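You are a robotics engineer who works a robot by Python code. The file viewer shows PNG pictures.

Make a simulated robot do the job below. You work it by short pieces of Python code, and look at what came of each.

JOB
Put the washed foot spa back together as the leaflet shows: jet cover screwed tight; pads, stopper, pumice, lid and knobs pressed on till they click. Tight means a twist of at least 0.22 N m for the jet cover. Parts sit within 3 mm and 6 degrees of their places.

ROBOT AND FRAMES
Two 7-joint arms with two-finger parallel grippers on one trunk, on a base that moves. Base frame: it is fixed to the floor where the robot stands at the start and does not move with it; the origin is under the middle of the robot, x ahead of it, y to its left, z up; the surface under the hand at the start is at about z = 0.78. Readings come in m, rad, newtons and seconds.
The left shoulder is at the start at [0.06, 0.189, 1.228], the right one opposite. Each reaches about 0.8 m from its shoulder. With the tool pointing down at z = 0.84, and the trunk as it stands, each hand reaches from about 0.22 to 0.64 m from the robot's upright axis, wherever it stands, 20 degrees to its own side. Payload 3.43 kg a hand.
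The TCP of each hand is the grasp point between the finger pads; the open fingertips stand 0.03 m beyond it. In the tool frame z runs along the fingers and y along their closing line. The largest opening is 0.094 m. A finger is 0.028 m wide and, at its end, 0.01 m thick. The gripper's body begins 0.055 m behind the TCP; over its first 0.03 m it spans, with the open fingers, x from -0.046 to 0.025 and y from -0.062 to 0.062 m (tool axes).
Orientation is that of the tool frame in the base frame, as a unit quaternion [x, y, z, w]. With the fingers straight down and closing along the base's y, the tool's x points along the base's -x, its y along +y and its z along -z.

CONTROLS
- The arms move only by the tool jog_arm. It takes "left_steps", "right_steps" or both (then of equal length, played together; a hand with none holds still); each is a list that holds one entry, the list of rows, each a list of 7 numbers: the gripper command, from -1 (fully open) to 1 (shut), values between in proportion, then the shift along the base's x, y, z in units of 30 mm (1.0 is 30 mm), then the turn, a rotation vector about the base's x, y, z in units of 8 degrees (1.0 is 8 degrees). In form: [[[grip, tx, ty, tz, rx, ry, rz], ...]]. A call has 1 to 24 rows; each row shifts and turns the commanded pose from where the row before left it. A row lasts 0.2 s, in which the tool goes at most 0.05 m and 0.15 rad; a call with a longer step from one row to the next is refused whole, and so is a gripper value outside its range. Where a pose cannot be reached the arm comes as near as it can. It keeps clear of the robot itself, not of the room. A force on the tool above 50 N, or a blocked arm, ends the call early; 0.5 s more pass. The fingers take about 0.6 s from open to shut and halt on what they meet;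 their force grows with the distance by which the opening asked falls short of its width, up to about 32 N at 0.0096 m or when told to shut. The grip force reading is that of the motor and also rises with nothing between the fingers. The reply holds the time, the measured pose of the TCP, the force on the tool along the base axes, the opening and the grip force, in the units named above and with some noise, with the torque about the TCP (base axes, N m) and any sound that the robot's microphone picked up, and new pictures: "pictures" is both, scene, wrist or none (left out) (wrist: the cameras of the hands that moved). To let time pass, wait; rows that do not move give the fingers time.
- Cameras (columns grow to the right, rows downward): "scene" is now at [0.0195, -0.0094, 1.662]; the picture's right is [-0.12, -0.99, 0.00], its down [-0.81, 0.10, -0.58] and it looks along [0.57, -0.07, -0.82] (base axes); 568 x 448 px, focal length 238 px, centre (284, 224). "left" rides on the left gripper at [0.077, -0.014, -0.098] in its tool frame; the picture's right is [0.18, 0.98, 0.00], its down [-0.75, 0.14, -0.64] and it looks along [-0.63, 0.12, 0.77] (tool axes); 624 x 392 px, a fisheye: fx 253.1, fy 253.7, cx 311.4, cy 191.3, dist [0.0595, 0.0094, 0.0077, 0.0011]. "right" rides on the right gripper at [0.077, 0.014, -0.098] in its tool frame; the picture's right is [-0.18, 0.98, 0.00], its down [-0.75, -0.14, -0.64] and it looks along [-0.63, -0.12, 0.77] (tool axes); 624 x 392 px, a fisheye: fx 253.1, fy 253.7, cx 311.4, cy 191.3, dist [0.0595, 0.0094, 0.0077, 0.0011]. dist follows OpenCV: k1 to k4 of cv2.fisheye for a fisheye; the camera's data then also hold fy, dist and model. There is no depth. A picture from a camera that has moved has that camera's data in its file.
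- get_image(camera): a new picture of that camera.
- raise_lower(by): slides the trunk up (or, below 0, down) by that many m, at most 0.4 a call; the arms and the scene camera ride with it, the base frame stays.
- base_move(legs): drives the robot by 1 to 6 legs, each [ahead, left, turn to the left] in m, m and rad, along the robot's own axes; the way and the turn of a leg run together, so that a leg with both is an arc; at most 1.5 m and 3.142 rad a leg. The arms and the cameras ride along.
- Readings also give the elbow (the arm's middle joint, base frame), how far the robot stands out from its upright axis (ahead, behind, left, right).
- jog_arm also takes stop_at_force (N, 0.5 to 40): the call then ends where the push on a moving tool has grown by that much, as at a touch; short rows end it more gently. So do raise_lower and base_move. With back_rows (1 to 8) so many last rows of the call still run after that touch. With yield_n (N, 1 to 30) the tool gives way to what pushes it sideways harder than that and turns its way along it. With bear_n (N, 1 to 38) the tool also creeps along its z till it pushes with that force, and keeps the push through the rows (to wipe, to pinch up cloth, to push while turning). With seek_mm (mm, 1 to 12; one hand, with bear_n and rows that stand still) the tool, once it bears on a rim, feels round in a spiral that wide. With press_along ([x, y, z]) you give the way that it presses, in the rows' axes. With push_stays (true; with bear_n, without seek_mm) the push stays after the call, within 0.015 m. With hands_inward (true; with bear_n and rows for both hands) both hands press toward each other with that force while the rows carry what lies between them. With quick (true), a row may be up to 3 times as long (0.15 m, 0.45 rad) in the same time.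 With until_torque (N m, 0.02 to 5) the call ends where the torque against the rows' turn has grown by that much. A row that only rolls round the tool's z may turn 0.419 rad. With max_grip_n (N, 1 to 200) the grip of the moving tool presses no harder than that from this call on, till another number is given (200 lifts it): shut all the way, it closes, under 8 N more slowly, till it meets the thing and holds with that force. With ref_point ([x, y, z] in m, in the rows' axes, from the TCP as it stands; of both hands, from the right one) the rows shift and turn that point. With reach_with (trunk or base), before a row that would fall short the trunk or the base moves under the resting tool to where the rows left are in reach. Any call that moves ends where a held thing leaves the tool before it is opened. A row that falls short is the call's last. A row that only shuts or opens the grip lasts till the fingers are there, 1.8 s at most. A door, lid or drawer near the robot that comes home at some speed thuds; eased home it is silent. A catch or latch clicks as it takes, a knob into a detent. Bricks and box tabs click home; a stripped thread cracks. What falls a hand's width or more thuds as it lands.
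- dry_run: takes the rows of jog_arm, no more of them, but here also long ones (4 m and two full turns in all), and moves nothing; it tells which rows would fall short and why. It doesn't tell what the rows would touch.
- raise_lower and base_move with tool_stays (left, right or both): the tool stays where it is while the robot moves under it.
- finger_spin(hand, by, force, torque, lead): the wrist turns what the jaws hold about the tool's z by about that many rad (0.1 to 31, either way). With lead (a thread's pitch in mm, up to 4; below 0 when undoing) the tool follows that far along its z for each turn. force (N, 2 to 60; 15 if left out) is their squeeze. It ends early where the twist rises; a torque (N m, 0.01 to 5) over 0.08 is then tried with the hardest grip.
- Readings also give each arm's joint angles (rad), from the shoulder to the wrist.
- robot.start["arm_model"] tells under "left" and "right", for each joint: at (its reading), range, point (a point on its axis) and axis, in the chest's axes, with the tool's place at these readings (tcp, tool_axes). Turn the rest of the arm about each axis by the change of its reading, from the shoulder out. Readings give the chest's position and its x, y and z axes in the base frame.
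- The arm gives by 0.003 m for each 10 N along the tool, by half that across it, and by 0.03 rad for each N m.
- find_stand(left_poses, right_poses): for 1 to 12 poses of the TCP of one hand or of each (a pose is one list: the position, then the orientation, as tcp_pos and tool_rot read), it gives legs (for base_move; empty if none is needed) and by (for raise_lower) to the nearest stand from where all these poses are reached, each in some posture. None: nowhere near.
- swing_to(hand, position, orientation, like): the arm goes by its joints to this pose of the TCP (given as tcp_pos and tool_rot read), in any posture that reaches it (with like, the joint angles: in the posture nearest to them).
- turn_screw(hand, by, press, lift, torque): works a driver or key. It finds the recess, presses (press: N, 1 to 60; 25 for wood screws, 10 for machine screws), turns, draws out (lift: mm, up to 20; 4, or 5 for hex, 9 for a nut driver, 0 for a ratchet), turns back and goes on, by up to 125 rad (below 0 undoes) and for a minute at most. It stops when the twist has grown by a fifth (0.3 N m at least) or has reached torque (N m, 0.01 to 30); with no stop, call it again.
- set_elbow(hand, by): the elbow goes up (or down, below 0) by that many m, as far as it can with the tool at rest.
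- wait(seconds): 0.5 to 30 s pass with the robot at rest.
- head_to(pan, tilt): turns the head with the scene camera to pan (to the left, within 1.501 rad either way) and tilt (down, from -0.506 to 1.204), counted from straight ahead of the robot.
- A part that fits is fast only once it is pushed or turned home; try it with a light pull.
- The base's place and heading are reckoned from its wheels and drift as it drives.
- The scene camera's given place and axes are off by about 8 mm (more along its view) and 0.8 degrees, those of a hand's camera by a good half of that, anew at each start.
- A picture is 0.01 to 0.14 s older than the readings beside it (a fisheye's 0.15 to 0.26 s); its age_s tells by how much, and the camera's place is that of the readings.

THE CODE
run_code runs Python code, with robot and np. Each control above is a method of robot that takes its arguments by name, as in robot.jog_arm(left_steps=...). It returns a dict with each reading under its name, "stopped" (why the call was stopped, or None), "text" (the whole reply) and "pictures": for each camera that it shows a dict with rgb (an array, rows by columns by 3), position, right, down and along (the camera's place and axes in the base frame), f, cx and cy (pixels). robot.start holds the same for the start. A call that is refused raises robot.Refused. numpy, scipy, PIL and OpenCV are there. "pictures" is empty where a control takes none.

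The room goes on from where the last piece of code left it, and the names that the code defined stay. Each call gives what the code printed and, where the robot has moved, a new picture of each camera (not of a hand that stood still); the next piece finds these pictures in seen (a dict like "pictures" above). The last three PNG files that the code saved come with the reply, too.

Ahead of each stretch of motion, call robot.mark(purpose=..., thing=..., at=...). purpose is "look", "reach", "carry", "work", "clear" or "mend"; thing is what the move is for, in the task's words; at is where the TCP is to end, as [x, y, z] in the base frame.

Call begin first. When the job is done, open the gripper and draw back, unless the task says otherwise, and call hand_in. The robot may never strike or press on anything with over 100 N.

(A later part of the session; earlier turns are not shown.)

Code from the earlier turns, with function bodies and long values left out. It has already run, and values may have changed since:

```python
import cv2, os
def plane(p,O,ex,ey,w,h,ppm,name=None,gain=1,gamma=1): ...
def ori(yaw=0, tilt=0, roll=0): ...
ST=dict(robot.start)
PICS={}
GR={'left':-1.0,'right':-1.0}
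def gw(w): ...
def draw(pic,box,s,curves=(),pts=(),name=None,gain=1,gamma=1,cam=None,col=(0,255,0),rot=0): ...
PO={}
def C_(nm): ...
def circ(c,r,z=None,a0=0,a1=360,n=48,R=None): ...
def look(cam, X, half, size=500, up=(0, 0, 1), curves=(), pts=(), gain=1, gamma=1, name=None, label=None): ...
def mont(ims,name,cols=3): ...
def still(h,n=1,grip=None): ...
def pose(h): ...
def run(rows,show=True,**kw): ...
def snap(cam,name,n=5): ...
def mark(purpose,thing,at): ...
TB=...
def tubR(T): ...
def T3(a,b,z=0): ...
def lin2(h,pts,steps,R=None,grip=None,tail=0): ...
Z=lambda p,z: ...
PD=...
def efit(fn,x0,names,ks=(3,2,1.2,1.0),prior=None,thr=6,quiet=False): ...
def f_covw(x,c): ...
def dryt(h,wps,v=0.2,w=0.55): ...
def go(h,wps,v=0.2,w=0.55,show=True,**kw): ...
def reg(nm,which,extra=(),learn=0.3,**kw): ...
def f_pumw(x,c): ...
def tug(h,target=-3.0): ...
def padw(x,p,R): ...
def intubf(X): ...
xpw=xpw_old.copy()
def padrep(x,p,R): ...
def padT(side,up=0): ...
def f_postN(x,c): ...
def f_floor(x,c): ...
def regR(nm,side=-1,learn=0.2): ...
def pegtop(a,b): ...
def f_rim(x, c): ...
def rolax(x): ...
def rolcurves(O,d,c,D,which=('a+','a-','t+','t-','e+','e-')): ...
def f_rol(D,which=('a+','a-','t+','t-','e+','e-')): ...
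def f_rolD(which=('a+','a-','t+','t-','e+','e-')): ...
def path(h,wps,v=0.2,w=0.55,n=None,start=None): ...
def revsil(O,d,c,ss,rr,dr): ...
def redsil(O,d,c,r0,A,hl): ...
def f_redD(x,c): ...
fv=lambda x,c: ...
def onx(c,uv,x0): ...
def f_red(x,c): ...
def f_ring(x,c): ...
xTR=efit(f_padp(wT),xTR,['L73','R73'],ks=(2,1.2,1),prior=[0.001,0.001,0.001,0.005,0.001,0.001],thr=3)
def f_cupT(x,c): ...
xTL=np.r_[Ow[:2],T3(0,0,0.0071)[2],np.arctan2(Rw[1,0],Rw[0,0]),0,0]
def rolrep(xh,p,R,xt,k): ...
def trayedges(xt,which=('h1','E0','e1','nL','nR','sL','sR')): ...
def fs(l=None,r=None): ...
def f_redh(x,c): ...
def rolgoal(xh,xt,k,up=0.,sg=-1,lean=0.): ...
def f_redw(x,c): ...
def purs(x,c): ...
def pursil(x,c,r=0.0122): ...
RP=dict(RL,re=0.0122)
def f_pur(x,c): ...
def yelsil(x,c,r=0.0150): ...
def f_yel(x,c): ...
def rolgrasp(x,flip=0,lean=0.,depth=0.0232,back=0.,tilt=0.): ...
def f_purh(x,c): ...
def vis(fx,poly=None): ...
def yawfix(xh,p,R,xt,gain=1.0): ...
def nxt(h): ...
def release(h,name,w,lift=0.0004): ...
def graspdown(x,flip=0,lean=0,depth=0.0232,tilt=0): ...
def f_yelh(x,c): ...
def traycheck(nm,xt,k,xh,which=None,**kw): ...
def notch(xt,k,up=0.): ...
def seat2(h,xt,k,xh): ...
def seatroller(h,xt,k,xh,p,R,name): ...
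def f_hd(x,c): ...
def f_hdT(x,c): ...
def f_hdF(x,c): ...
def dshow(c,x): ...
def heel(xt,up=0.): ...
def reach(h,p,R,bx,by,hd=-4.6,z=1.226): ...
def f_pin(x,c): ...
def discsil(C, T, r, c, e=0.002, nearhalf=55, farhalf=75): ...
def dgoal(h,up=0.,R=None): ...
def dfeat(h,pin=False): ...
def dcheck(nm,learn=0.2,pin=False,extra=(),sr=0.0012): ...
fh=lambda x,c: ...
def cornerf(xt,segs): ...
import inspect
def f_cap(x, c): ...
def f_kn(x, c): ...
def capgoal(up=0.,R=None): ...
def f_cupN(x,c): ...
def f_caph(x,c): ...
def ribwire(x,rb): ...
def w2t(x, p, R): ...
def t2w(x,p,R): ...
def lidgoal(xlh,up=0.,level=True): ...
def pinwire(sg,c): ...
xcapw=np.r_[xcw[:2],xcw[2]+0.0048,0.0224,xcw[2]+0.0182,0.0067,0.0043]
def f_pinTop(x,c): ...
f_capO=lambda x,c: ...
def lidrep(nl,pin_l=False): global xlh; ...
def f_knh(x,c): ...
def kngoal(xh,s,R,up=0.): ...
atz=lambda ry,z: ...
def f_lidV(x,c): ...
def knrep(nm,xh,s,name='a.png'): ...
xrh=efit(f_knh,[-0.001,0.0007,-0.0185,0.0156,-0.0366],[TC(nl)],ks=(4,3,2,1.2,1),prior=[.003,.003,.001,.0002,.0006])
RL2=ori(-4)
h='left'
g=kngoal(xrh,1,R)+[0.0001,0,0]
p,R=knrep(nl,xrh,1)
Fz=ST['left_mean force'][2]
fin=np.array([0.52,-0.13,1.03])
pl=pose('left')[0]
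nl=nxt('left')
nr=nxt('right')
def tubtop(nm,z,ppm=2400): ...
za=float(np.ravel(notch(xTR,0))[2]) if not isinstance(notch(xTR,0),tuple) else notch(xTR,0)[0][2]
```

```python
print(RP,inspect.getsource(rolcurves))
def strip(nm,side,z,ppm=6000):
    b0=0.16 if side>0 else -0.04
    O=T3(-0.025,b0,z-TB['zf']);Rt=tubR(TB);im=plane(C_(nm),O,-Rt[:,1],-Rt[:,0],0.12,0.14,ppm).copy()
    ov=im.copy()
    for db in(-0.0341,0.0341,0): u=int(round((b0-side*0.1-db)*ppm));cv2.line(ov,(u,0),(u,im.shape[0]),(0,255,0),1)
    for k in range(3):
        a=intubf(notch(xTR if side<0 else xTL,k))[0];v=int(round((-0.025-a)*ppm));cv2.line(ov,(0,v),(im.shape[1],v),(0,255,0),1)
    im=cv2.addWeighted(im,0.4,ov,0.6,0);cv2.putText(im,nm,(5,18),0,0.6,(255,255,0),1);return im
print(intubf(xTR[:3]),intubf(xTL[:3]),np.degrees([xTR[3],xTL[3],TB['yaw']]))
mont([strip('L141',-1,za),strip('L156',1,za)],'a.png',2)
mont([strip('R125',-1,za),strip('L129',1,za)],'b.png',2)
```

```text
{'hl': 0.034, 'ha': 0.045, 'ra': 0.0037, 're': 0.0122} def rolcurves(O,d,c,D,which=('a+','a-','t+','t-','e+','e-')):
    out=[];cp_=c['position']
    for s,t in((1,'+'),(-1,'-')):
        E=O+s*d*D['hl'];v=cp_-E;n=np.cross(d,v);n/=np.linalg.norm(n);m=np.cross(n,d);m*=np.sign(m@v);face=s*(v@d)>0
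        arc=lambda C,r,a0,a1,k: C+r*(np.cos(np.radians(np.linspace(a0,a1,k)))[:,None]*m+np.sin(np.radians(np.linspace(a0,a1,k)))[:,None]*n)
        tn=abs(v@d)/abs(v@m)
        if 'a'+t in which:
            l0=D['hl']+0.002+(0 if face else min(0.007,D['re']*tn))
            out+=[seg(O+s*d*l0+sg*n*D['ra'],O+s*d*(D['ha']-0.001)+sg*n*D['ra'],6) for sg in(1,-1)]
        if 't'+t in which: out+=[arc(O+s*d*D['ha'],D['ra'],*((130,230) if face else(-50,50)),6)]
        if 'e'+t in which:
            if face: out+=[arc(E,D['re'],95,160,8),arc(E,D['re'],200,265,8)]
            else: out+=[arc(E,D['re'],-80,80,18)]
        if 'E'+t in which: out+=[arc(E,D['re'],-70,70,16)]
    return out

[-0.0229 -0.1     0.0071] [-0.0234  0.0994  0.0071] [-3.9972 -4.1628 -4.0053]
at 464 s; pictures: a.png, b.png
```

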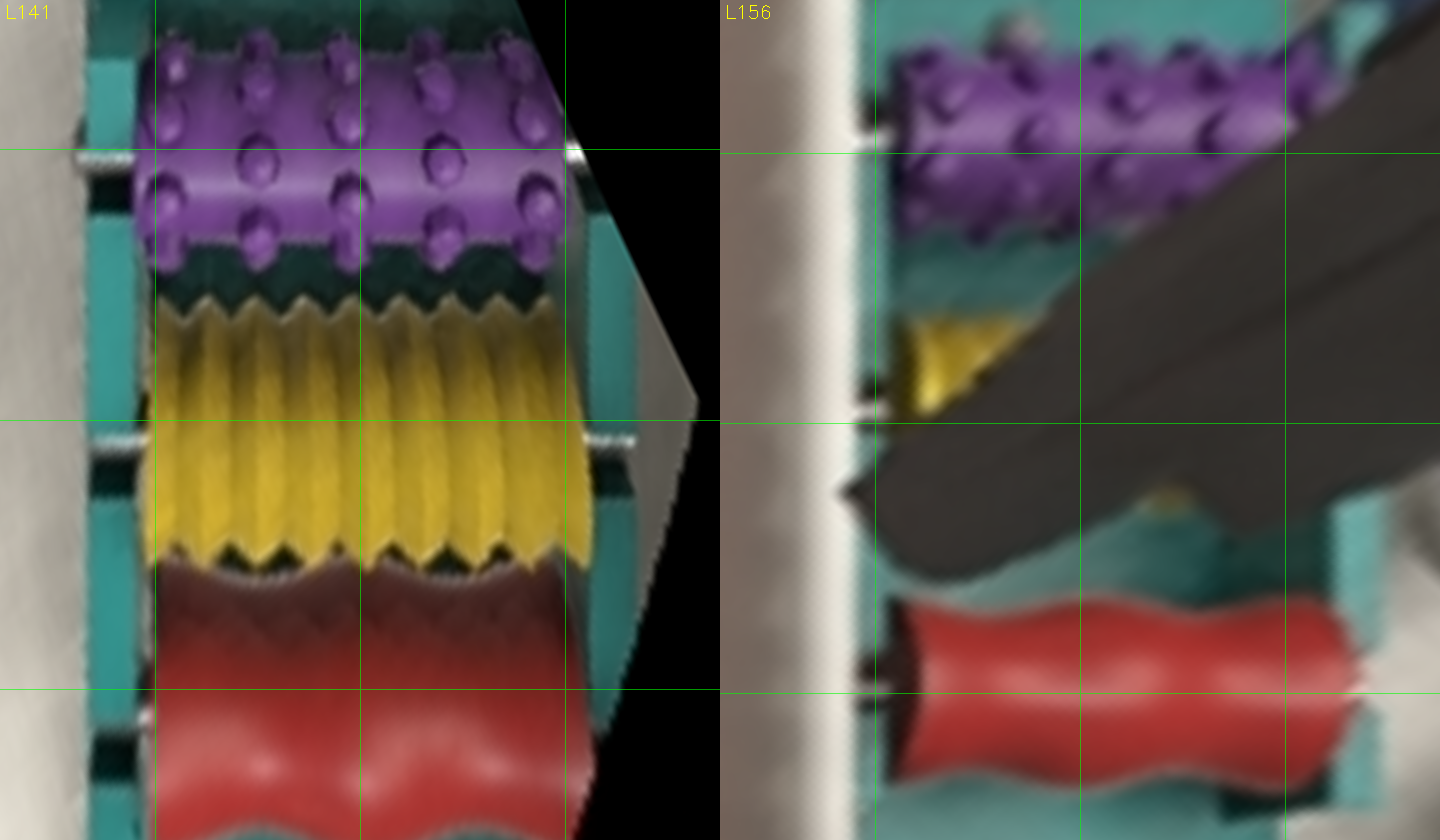

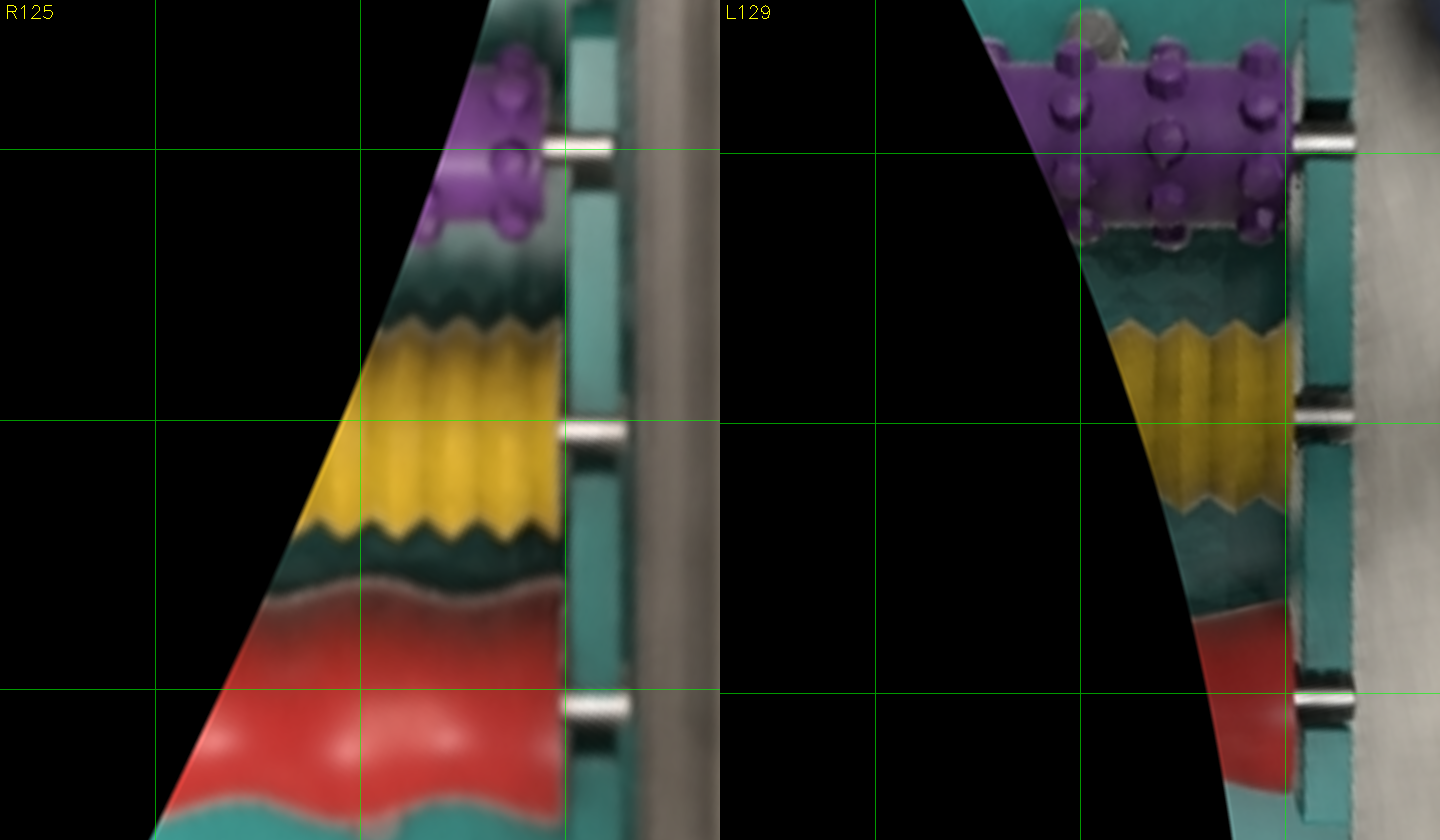

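```python
ims=[]
for nm in['L137','L141']:
    c=C_(nm);X=T3(TB['ga'],-0.1,0.008)
    hole=circ(T3(TB['ga'],-0.1,0),PD['hr'],xTR[2]);peg=circ(T3(TB['ga'],-0.1,0),TB['gr'],TB['zf']+TB['gh'])
    ims+=[look(c,X,0.014,400,gain=1.5,gamma=0.8),look(c,X,0.014,400,gain=1.5,gamma=0.8,curves=[hole,peg])]
for nm,a_,b_ in[('L156',TB['gb'],-0.1),('L156',TB['gb'],0.1)]:
    c=C_(nm);X=T3(a_,b_,0.008);hole=circ(T3(a_,b_,0),PD['hr'],xTR[2]);peg=circ(T3(a_,b_,0),TB['gr'],TB['zf']+TB['gh'])
    ims+=[look(c,X,0.014,400,gain=1.5,gamma=0.8),look(c,X,0.014,400,gain=1.5,gamma=0.8,curves=[hole,peg])]
mont(ims,'a.png',4)
for nm in['L135','L137','L139','L141']:
    c=C_(nm)
    fT=trayedges(xTR,('h1','nL','sL'));xt=efit(fT[0],xTR,[nm],ks=(2,1.2,1),prior=[.003,.003,.0003,.005]+[1e-5]*(len(xTR)-4),quiet=True)
    x0=np.r_[notch(xTR,0)+tubR(TB)@[0,0.002,0],TB['yaw']+np.pi/2,0]
    fp=lambda x,c:pursil(x,c)+rolcurves(x[:3],rolax(x),c,RP,('t+','e+','e-'))
    xp=efit(fp,x0,[nm],ks=(2,1.2,1),prior=[.003,.003,.0005,.01,.003],quiet=True)
    print(nm,'tray rel nominal',((intubf(xt[:3])-[TB['ga'],-0.1,0])*1000).round(1),np.degrees(xt[3]-TB['yaw']).round(2),'purple rel nominal',((intubf(xp[:3])-intubf(notch(xTR,0)))*1000).round(1))
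look(c,xp[:3],0.06,900,curves=fp(xp,c)+fT[0](xt,c),name='b.png');
```

```text
L135 tray rel nominal [-0.2  0.5  7.3] -0.03 purple rel nominal [0.8 2.5 0.4]
L137 tray rel nominal [0.2 0.7 7.4] -0.06 purple rel nominal [0.6 2.7 0.1]
L139 tray rel nominal [0.3 0.8 7.5] 0.05 purple rel nominal [0.6 2.7 0.2]
L141 tray rel nominal [0.3 0.8 7.5] -0.01 purple rel nominal [0.6 2.7 0.3]
at 464 s; pictures: a.png, b.png
```

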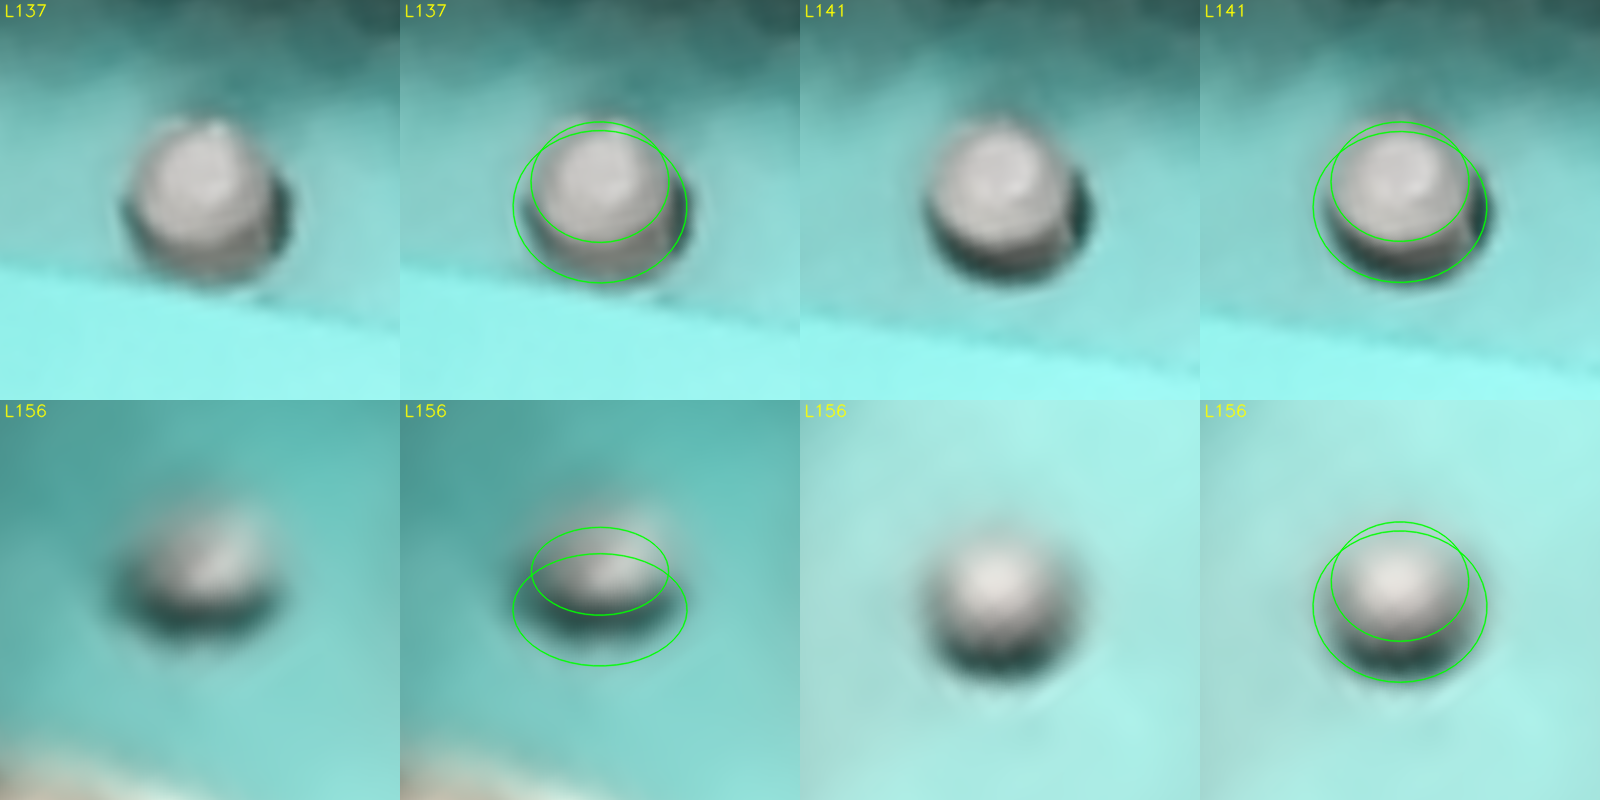

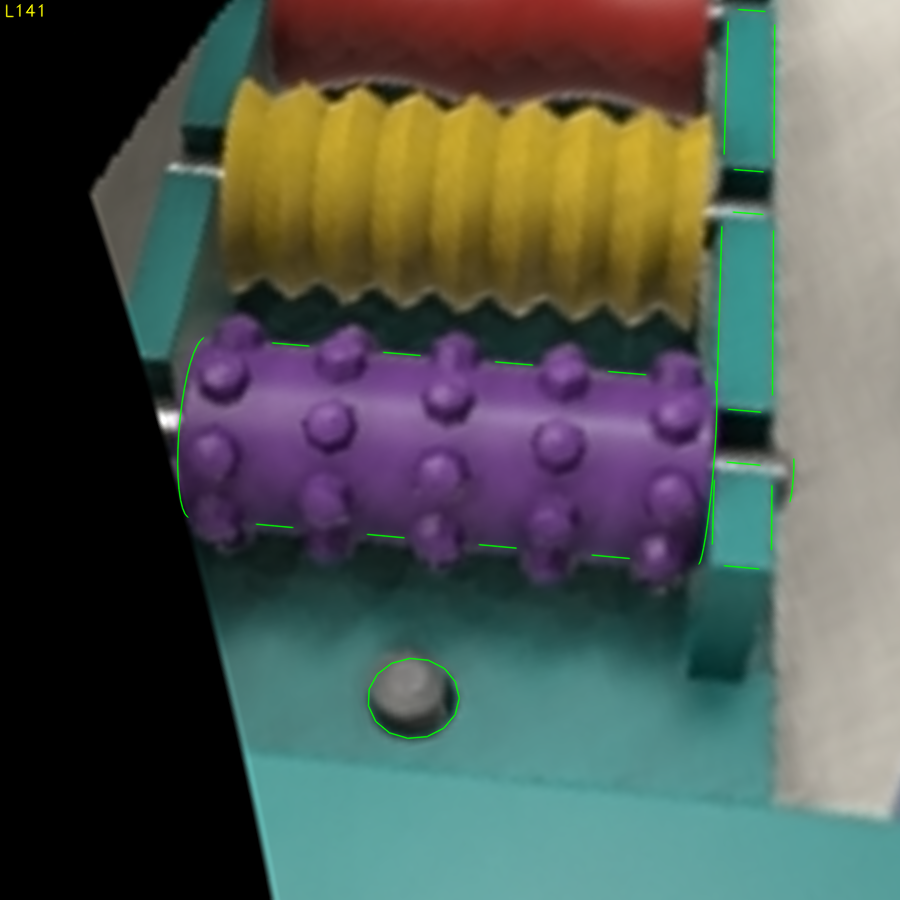

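```python
Rt=tubR(TB);RN=ori(np.degrees(TB['yaw']));xpR=xp.copy()
tip=xpR[:3]+0.045*rolax(xpR);print('axle tip in tub',intubf(tip))
def nudgegoal(gap,z): # gap between the right-hand face of the shut fingers and the axle tip
    return Z(tip+Rt@[0,gap,0]+RN.apply([-0.002,0.0093,0]),z)
g=nudgegoal(0.0045,0.880);print(g,intubf(g))
lw=[(np.array([0.57,-0.35,0.975]),ori(-10),gw(0.0)),(Z(g,0.925),RN,None),(g,RN,None,0.08)]
t=dryt('left',lw);print(t[:200])
if 'every row' in t:
    mark('mend','right purple roller',nudgegoal(-0.002,0.847))
    r=go('left',lw,max_grip_n=10)
    nl=nxt('left');print(nl)
```

```text
axle tip in tub [-0.0494 -0.0523  0.0274]
[ 0.5866 -0.3978  0.88  ] [-0.0474 -0.0385  0.0858]
every row is in reach
time_s: 467.5 | left_tcp_pos: [0.5856, -0.3975, 0.8792] | left_tool_rot: [0.028, 1.0, 0.005, -0.004] | left_force: [-0.6, 0.3, 1.0] | left_wrist_torque: [0.01, -0.02, 0.01] | left_gripper_width: 0.0111 | left_finger_force: 0.0 | left_joint angles: [-0.703, 1.019, 0.272, 1.428, -0.003, 0.429, 0.728] | stops so far: 1, the hardest at 65 N
L158
at 468 s; pictures: scene, left
```

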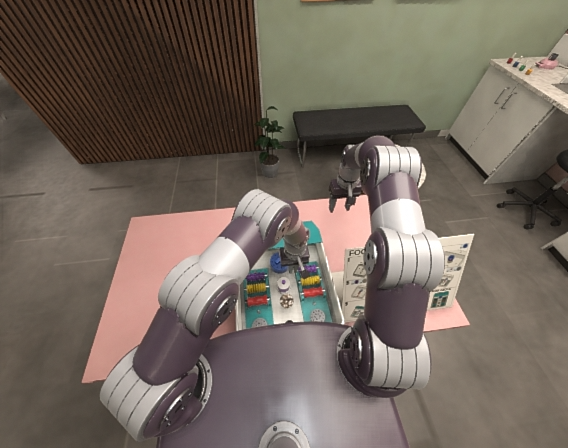

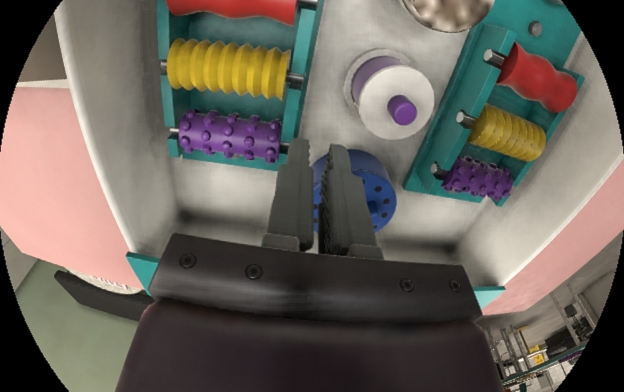

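```python
rr0=robot.get_image(camera='left');print(rr0['text'][:600]);print(GR)
nl=nxt('left');PO.pop(nl,None)
p,R=reg(nl,[],extra=[(f_ring,None),(f_capO,xcapw),(lambda x,c:f_covw(x,c)[:1],None)],learn=0,ks=(4,3,2,1.2,1),sig=(0.002,0.003))
c=C_(nl)
fT=trayedges(xTR,('nL','nR','E0'));fTv=vis(fT,np.array([[283,135],[360,135],[400,260],[250,260]],np.float32))
xt=efit(fTv[0],xTR,[nl],ks=(3,2,1.2,1),prior=[.003,.003,.0003,.005]+[1e-5]*(len(xTR)-4))
fp=lambda x,c:pursil(x,c)+rolcurves(x[:3],rolax(x),c,RP,('t-','e+','e-'))
xp=efit(fp,xpR,[nl],ks=(3,2,1.2,1),prior=[.003,.003,.0005,.01,.003])
print('tray rel nominal',((intubf(xt[:3])-[TB['ga'],-0.1,0])*1000).round(1),'purple rel nominal',((intubf(xp[:3])-intubf(notch(xTR,0)))*1000).round(1),'tcp in tub',intubf(p))
_=draw(PICS[nl],(140,0,460,220),5,fp(xp,c)+fTv[0](xt,c)+f_ring(0,c)+f_capO(xcapw,c),cam=c,name='a.png')
```

```text
taken
{'left': 1.0, 'right': -0.06382978723404253}
L159 n 125 / 144 mad 0.2 tcp [ 0.5817 -0.4006  0.8796] po mm,mrad [ 0.1 -1.1  0.6 -0.1  4.5  0.4]
fit [ 0.6079 -0.4609  0.8018 -0.0727  0.0004 -0.0001] n 89 of 149 mad px 0.2
fit [ 0.5814 -0.4571  0.8212  1.5134 -0.0006] n 49 of 64 mad px 0.34
tray rel nominal [1.2 0.1 7.5] purple rel nominal [ 1.4  2.  -0.2] tcp in tub [-0.0521 -0.0416  0.0854]
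at 468 s; pictures: a.png
```

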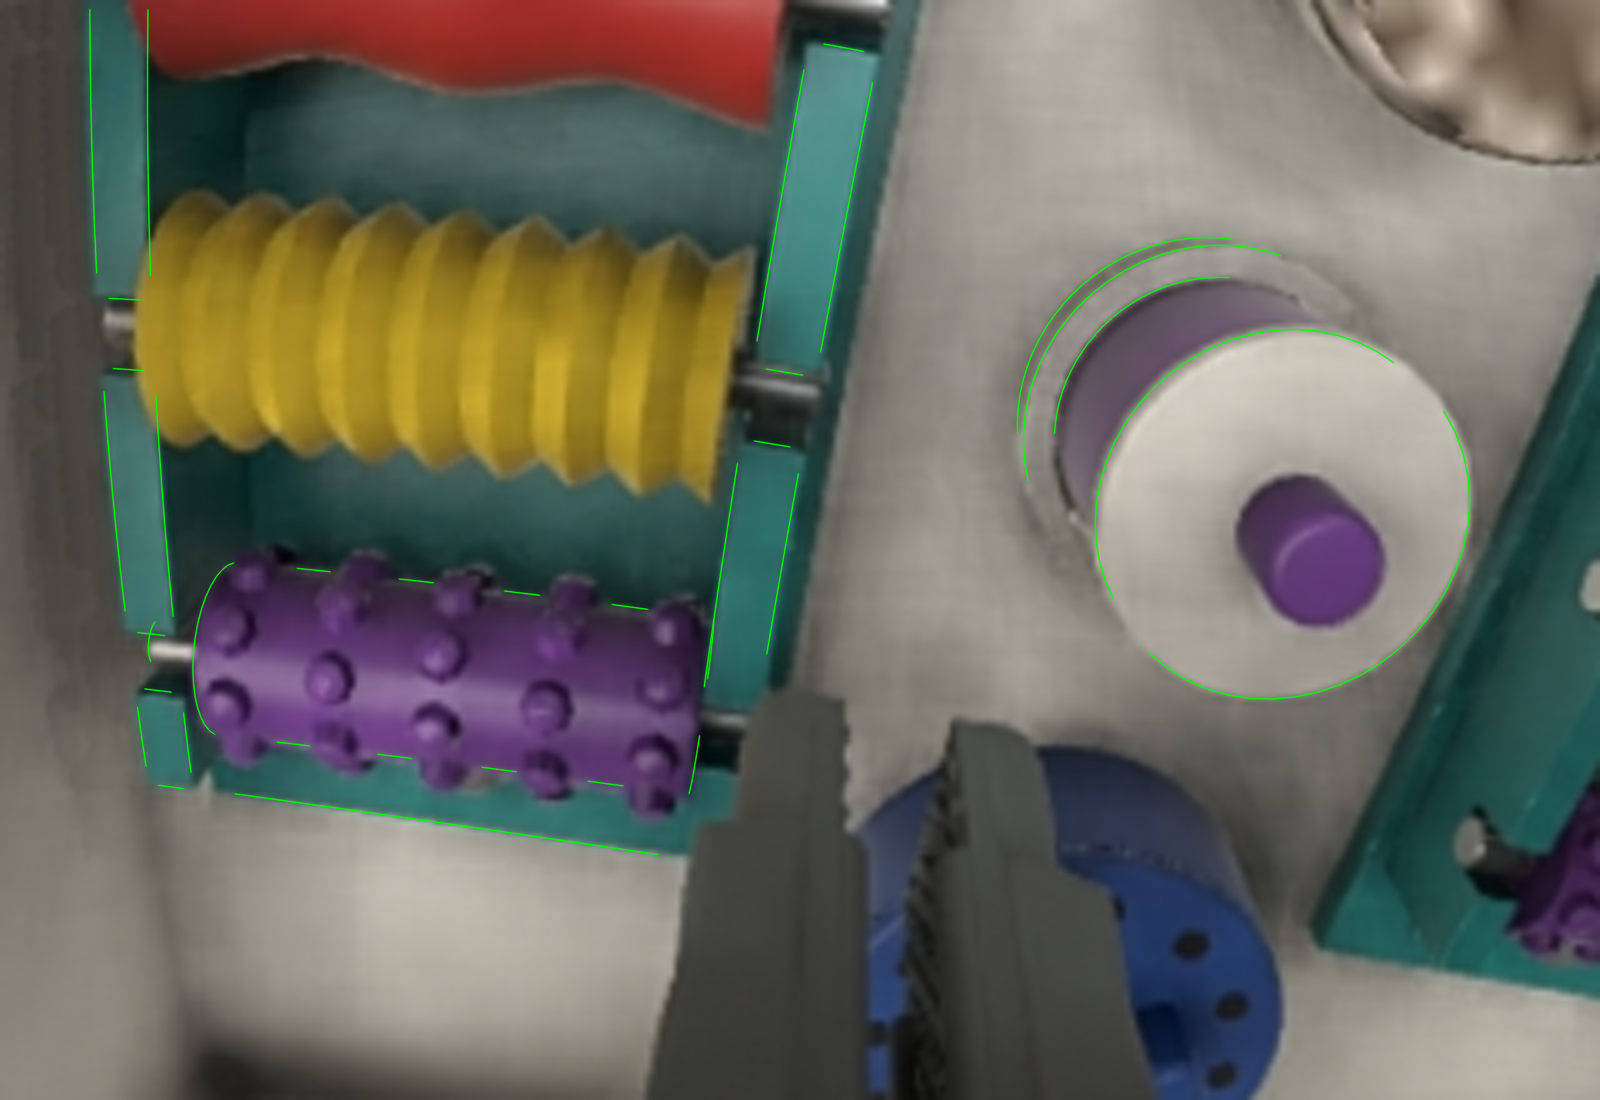

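```python
h='left';tip=xp[:3]+0.045*rolax(xp);g=nudgegoal(0.004,0.8475);p,R=pose(h);print(p,g)
r=run({h:lin2(h,[Z(g,p[2]-0.008),g],[0.003,0.005],R=RN)},stop_at_force=7,max_grip_n=200)
def nudrep():
    global xt,xp,nl
    nl=nxt('left');PO.pop(nl,None)
    p,R=reg(nl,[],extra=[(f_ring,None),(f_capO,xcapw)],learn=0,ks=(4,3,2,1.2,1),sig=(0.002,0.003));c=C_(nl)
    fTv=vis(trayedges(xTR,('nL','nR','E0')),np.array([[288,135],[360,135],[400,260],[255,260]],np.float32))
    xt=efit(fTv[0],xTR,[nl],ks=(3,2,1.2,1),prior=[.003,.003,.0003,.005]+[1e-5]*(len(xTR)-4))
    xp=efit(fp,xp,[nl],ks=(3,2,1.2,1),prior=[.003,.003,.0005,.01,.003])
    tip=xp[:3]+0.045*rolax(xp);face=p+R.apply([0.002,-0.0093,0.026])
    print('tray rel nominal',((intubf(xt[:3])-[TB['ga'],-0.1,0])*1000).round(1),'purple rel nominal',((intubf(xp[:3])-intubf(notch(xTR,0)))*1000).round(1),'purple rel tray',((xp[:3]-notch(xt,0))@Rt*1000).round(1),'face rel tip',((face-tip)@Rt*1000).round(1))
    mont([draw(PICS[nl],(130,60,400,230),4,[],cam=c),draw(PICS[nl],(130,60,400,230),4,fp(xp,c)+fTv[0](xt,c),pts=[face,tip],cam=c)],'a.png',1)
nudrep()
```

```text
[ 0.5817 -0.4006  0.8796] [ 0.5869 -0.399   0.8475]
time_s: 469.9 | left_tcp_pos: [0.5921, -0.3971, 0.8479] | left_tool_rot: [0.027, 1.0, -0.002, 0.002] | left_force: [-0.7, 0.8, -0.1] | left_wrist_torque: [-0.01, -0.01, 0.01] | left_gripper_width: 0.0 | left_finger_force: 25.5 | left_joint angles: [-0.691, 1.108, 0.283, 1.363, 0.002, 0.38, 0.709] | stops so far: 1, the hardest at 65 N
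L160 n 115 / 120 mad 0.2 tcp [ 0.5874 -0.399   0.8465] po mm,mrad [ 1.5  0.   0.1  0.3 21.4 -0. ]
Traceback (most recent call last):
  File "code251", line 13, in <module>
    nudrep()
    ~~~~~~^^
  File "code251", line 8, in nudrep
    xt=efit(fTv[0],xTR,[nl],ks=(3,2,1.2,1),prior=[.003,.003,.0003,.005]+[1e-5]*(len(xTR)-4))
  File "code75", line 34, in efit
    r=res(x);J=np.array([(res(x+1e-6*e_)-r)/1e-6 for e_ in np.eye(len(x))]).T;w=1/(1+(r/(fs*(3 if it==0 else 1)))**2);w[-len(x):]=1
  File "code75", line 31, in res
    def res(x): return np.concatenate([(((proj(c,np.concatenate(fn(x,c)))-uv)*nn).sum(1))[ok] for c,(uv,nn,ok) in zip(cams,ms)]+[0.5*(x-x00)/prior])
                                          ~~~~~~~~~~~~~~~~~~~~~~~~~~~~~~~^~~
ValueError: operands could not be broadcast together with shapes (157,2) (161,2)
at 470 s; pictures: scene, left
```

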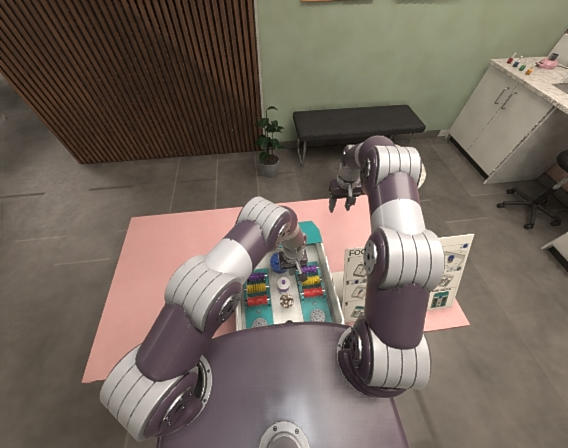

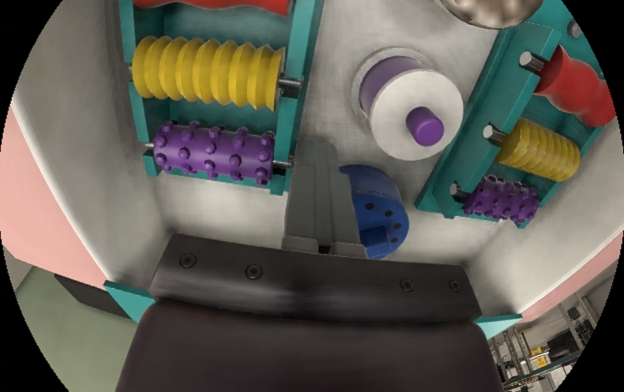

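```python
POLY=np.array([[291,135],[360,135],[400,260],[270,260]],np.float32)
def nudrep(nm=None):
    global xp,nl
    nl=nm or nxt('left');PO.pop(nl,None);c=C_(nl)
    fixed=vis(trayedges(xTR,('nL','nR','E0')),POLY);Xs=fixed[0](xTR,c)
    p,R=reg(nl,[],extra=[(lambda x,c:Xs,None),(f_ring,None)],learn=0,ks=(4,3,2,1.2,1),sig=(0.002,0.001));c=C_(nl)
    xp=efit(fp,np.r_[notch(xTR,0)+Rt@[0,0.001,0],TB['yaw']+np.pi/2,0],[nl],ks=(3,2,1.2,1),prior=[.003,.003,.0005,.01,.003])
    tip=xp[:3]+0.045*rolax(xp);face=p+R.apply([0.002,-0.0093,0.026])
    print('purple rel tray',((xp[:3]-notch(xTR,0))@Rt*1000).round(1),'face rel tip',((face-tip)@Rt*1000).round(1))
    mont([draw(PICS[nl],(130,100,360,215),6,[],cam=c),draw(PICS[nl],(130,100,360,215),6,fp(xp,c)+Xs,pts=[face,tip],cam=c)],'a.png',1)
nudrep('L160')
```

```text
L160 n 155 / 248 mad 0.2 tcp [ 0.5859 -0.4003  0.8484] po mm,mrad [-2.2 -2.5 -0.  18.5  0.1 -6.4]
fit [ 0.5804 -0.4584  0.8207  1.5015  0.0004] n 46 of 64 mad px 0.37
purple rel tray [ 0.6  0.6 -0.7] face rel tip [-0.5  4.3  1.5]
at 470 s; pictures: a.png
```

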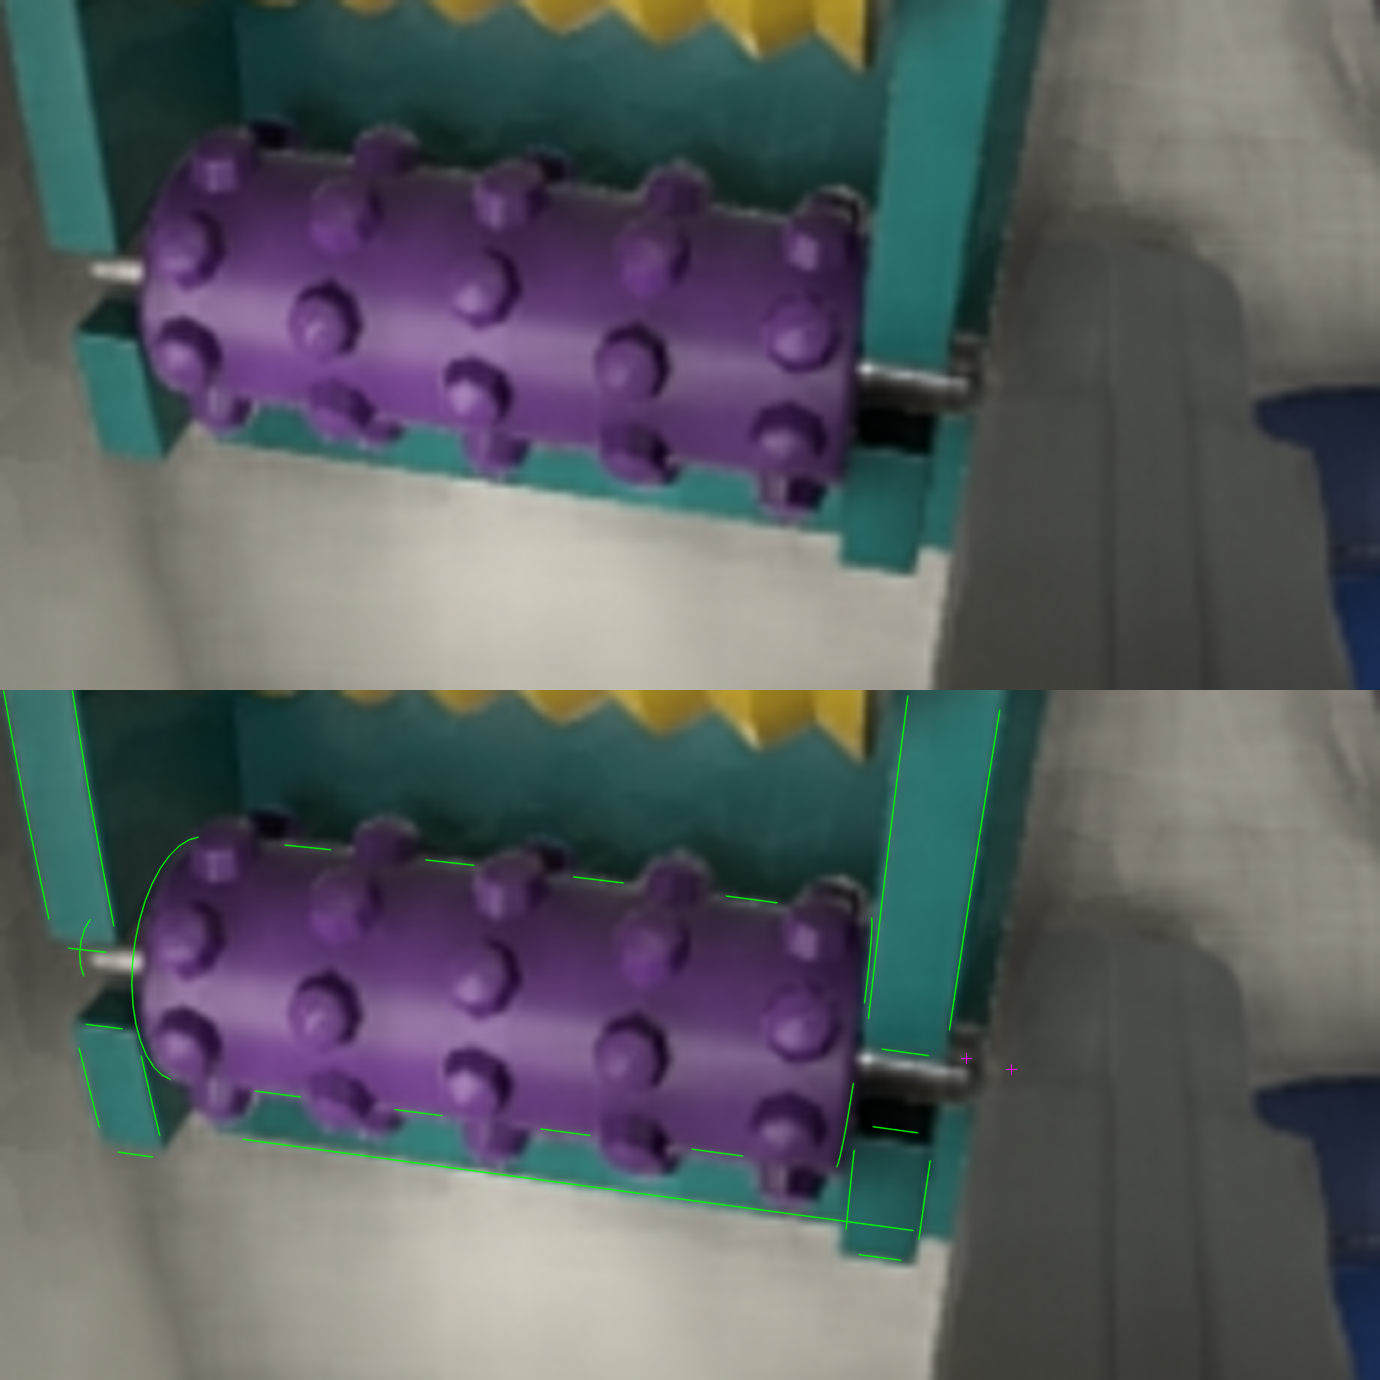

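```python
h='left';p,R=pose(h)
r=run({h:lin2(h,[p+Rt@[0,-0.0047,0]],[0.0016],tail=2)},stop_at_force=6)
nudrep()
```

```text
time_s: 471.1 | left_tcp_pos: [0.5909, -0.4019, 0.8469] | left_tool_rot: [0.027, 1.0, -0.002, 0.002] | left_force: [0.3, 0.3, -0.7] | left_mean force: [-0.32, 0.31, 0.1] | left_wrist_torque: [-0.01, 0.01, -0.03] | left_gripper_width: 0.0 | left_finger_force: 24.9 | left_joint angles: [-0.702, 1.115, 0.276, 1.349, 0.002, 0.393, 0.719] | stops so far: 1, the hardest at 65 N
L161 n 149 / 226 mad 0.13 tcp [ 0.5857 -0.4056  0.8479] po mm,mrad [-1.2 -2.9 -0.  19.9  0.1 -5.2]
fit [ 0.5794 -0.4574  0.8223  1.4979 -0.0001] n 44 of 64 mad px 0.31
purple rel tray [-0.6  1.6  0.9] face rel tip [ 0.7 -1.8 -0.5]
at 471 s; pictures: scene, left, a.png
```

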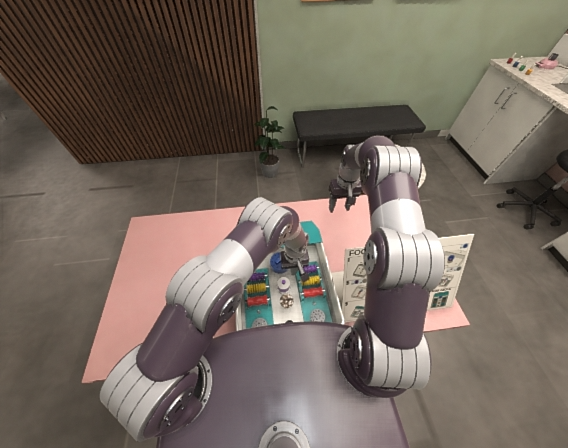

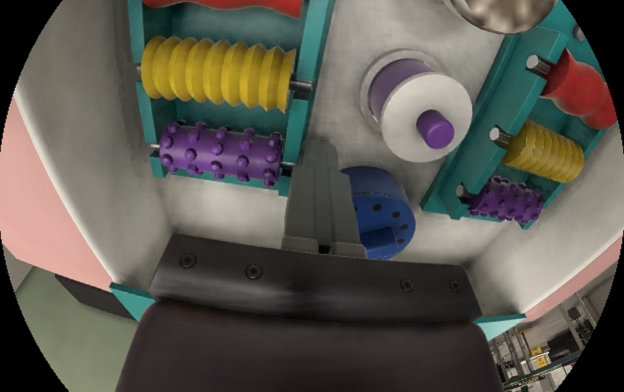

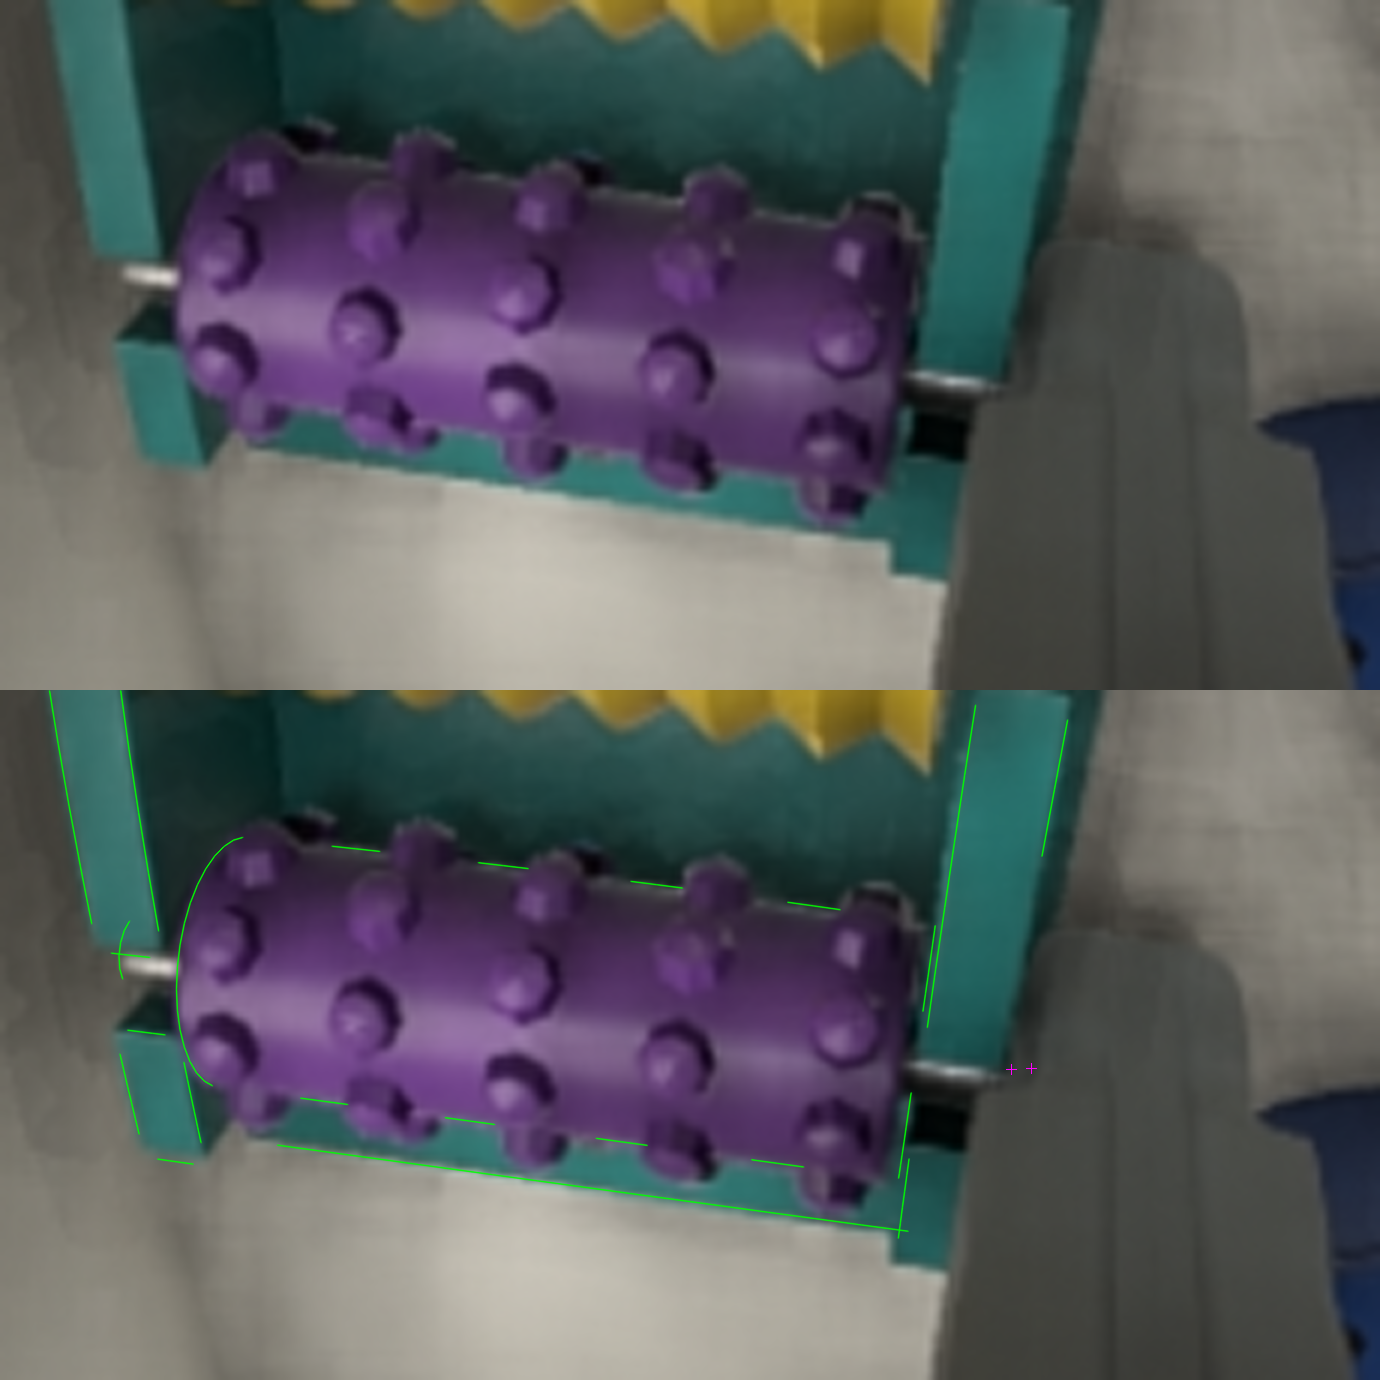

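```python
def strip2(nm,z,ppm=12000):
    b0=-0.05;O=T3(-0.03,b0,z-TB['zf']);im=plane(C_(nm),O,-Rt[:,1],-Rt[:,0],0.105,0.075,ppm,gain=1.5,gamma=0.8).copy();ov=im.copy()
    for db in(-0.0341,0.0341,0.045,-0.045): u=int(round((b0+0.1-db)*ppm));cv2.line(ov,(u,0),(u,im.shape[0]),(0,255,0),1)
    im=cv2.addWeighted(im,0.4,ov,0.6,0);cv2.putText(im,nm,(5,18),0,0.6,(255,255,0),1);return im[:460]
mont([strip2(n,za) for n in('L160','L161')],'a.png',1)
```

```text
at 471 s; pictures: a.png
```

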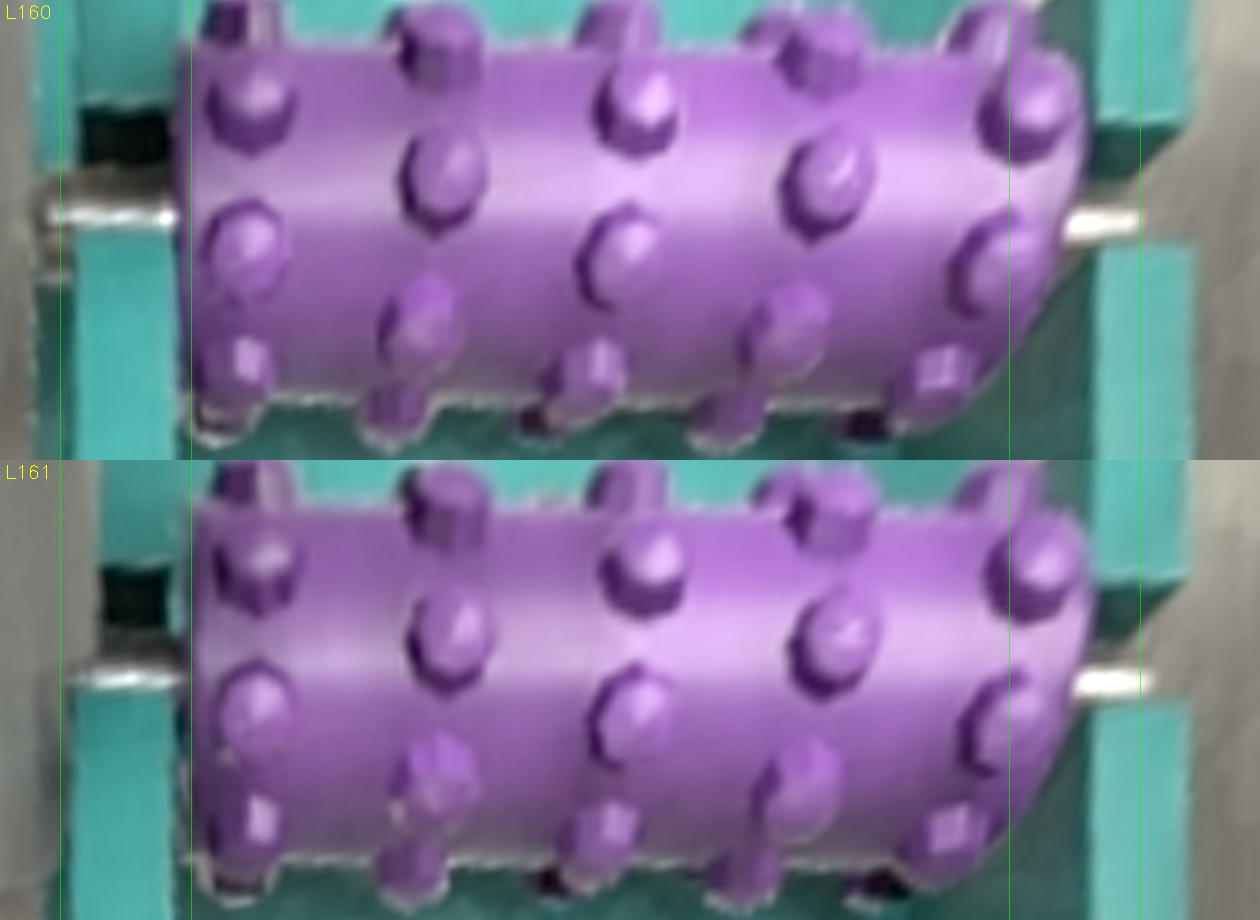

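```python
h='left';p,R=pose(h);fin=np.array([0.52,-0.13,1.03])
lw=[(Z(p,0.856)+Rt@[0,0.004,0],RN,None,0.05),(Z(p,0.90)+Rt@[0,0.007,0],RN,None,0.12),(np.array([0.575,-0.37,0.975]),RN,None),(fin,ori(-55),gw(0.06))]
rows=np.array(path(h,lw));print(np.c_[rows[:,0],p+np.cumsum(rows[:,1:4],0)*0.03].round(4))
P_=p+np.cumsum(rows[:,1:4],0)*0.03;k=int(np.argmax(rows[:,0]<0.99))
if P_[k-2,2]>0.93:
    mark('clear','right purple roller',fin);r=go(h,lw)
    nl=nxt('left');snap('scene','SF2',10)
    a=look(C_('SF'),T3(-0.06,0,0.03),0.26,800,label='before nudge');b=look(C_('SF2'),T3(-0.06,0,0.03),0.26,800,label='final');mont([a,b],'a.png',2)
```

```text
[[ 1.      0.5858 -0.4045  0.8502]
 [ 1.      0.586  -0.4021  0.8611]
 [ 1.      0.586  -0.3997  0.8818]
 [ 1.      0.5841 -0.3936  0.9102]
 [ 1.      0.5795 -0.3814  0.9445]
 [ 1.      0.5736 -0.3621  0.9709]
 [ 1.      0.5671 -0.3354  0.9829]
 [-0.2766  0.5603 -0.306   0.9897]
 [-0.2766  0.5536 -0.2766  0.9964]
 [-0.2766  0.5469 -0.2473  1.0031]
 [-0.2766  0.5401 -0.2179  1.0099]
 [-0.2766  0.5334 -0.1885  1.0166]
 [-0.2766  0.5267 -0.1591  1.0233]
 [-0.2766  0.5217 -0.1375  1.0283]
 [-0.2766  0.52   -0.13    1.03  ]]
time_s: 475.0 | left_tcp_pos: [0.5229, -0.1269, 1.0292] | left_tool_rot: [0.457, 0.889, -0.011, -0.003] | left_force: [0.5, -0.2, 0.2] | left_wrist_torque: [0.0, -0.02, -0.01] | left_gripper_width: 0.0603 | left_finger_force: 0.1 | left_joint angles: [-0.059, 0.206, 0.449, 2.246, 0.072, 0.255, -0.885] | stops so far: 1, the hardest at 65 N
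at 475 s; pictures: scene, left, a.png
```

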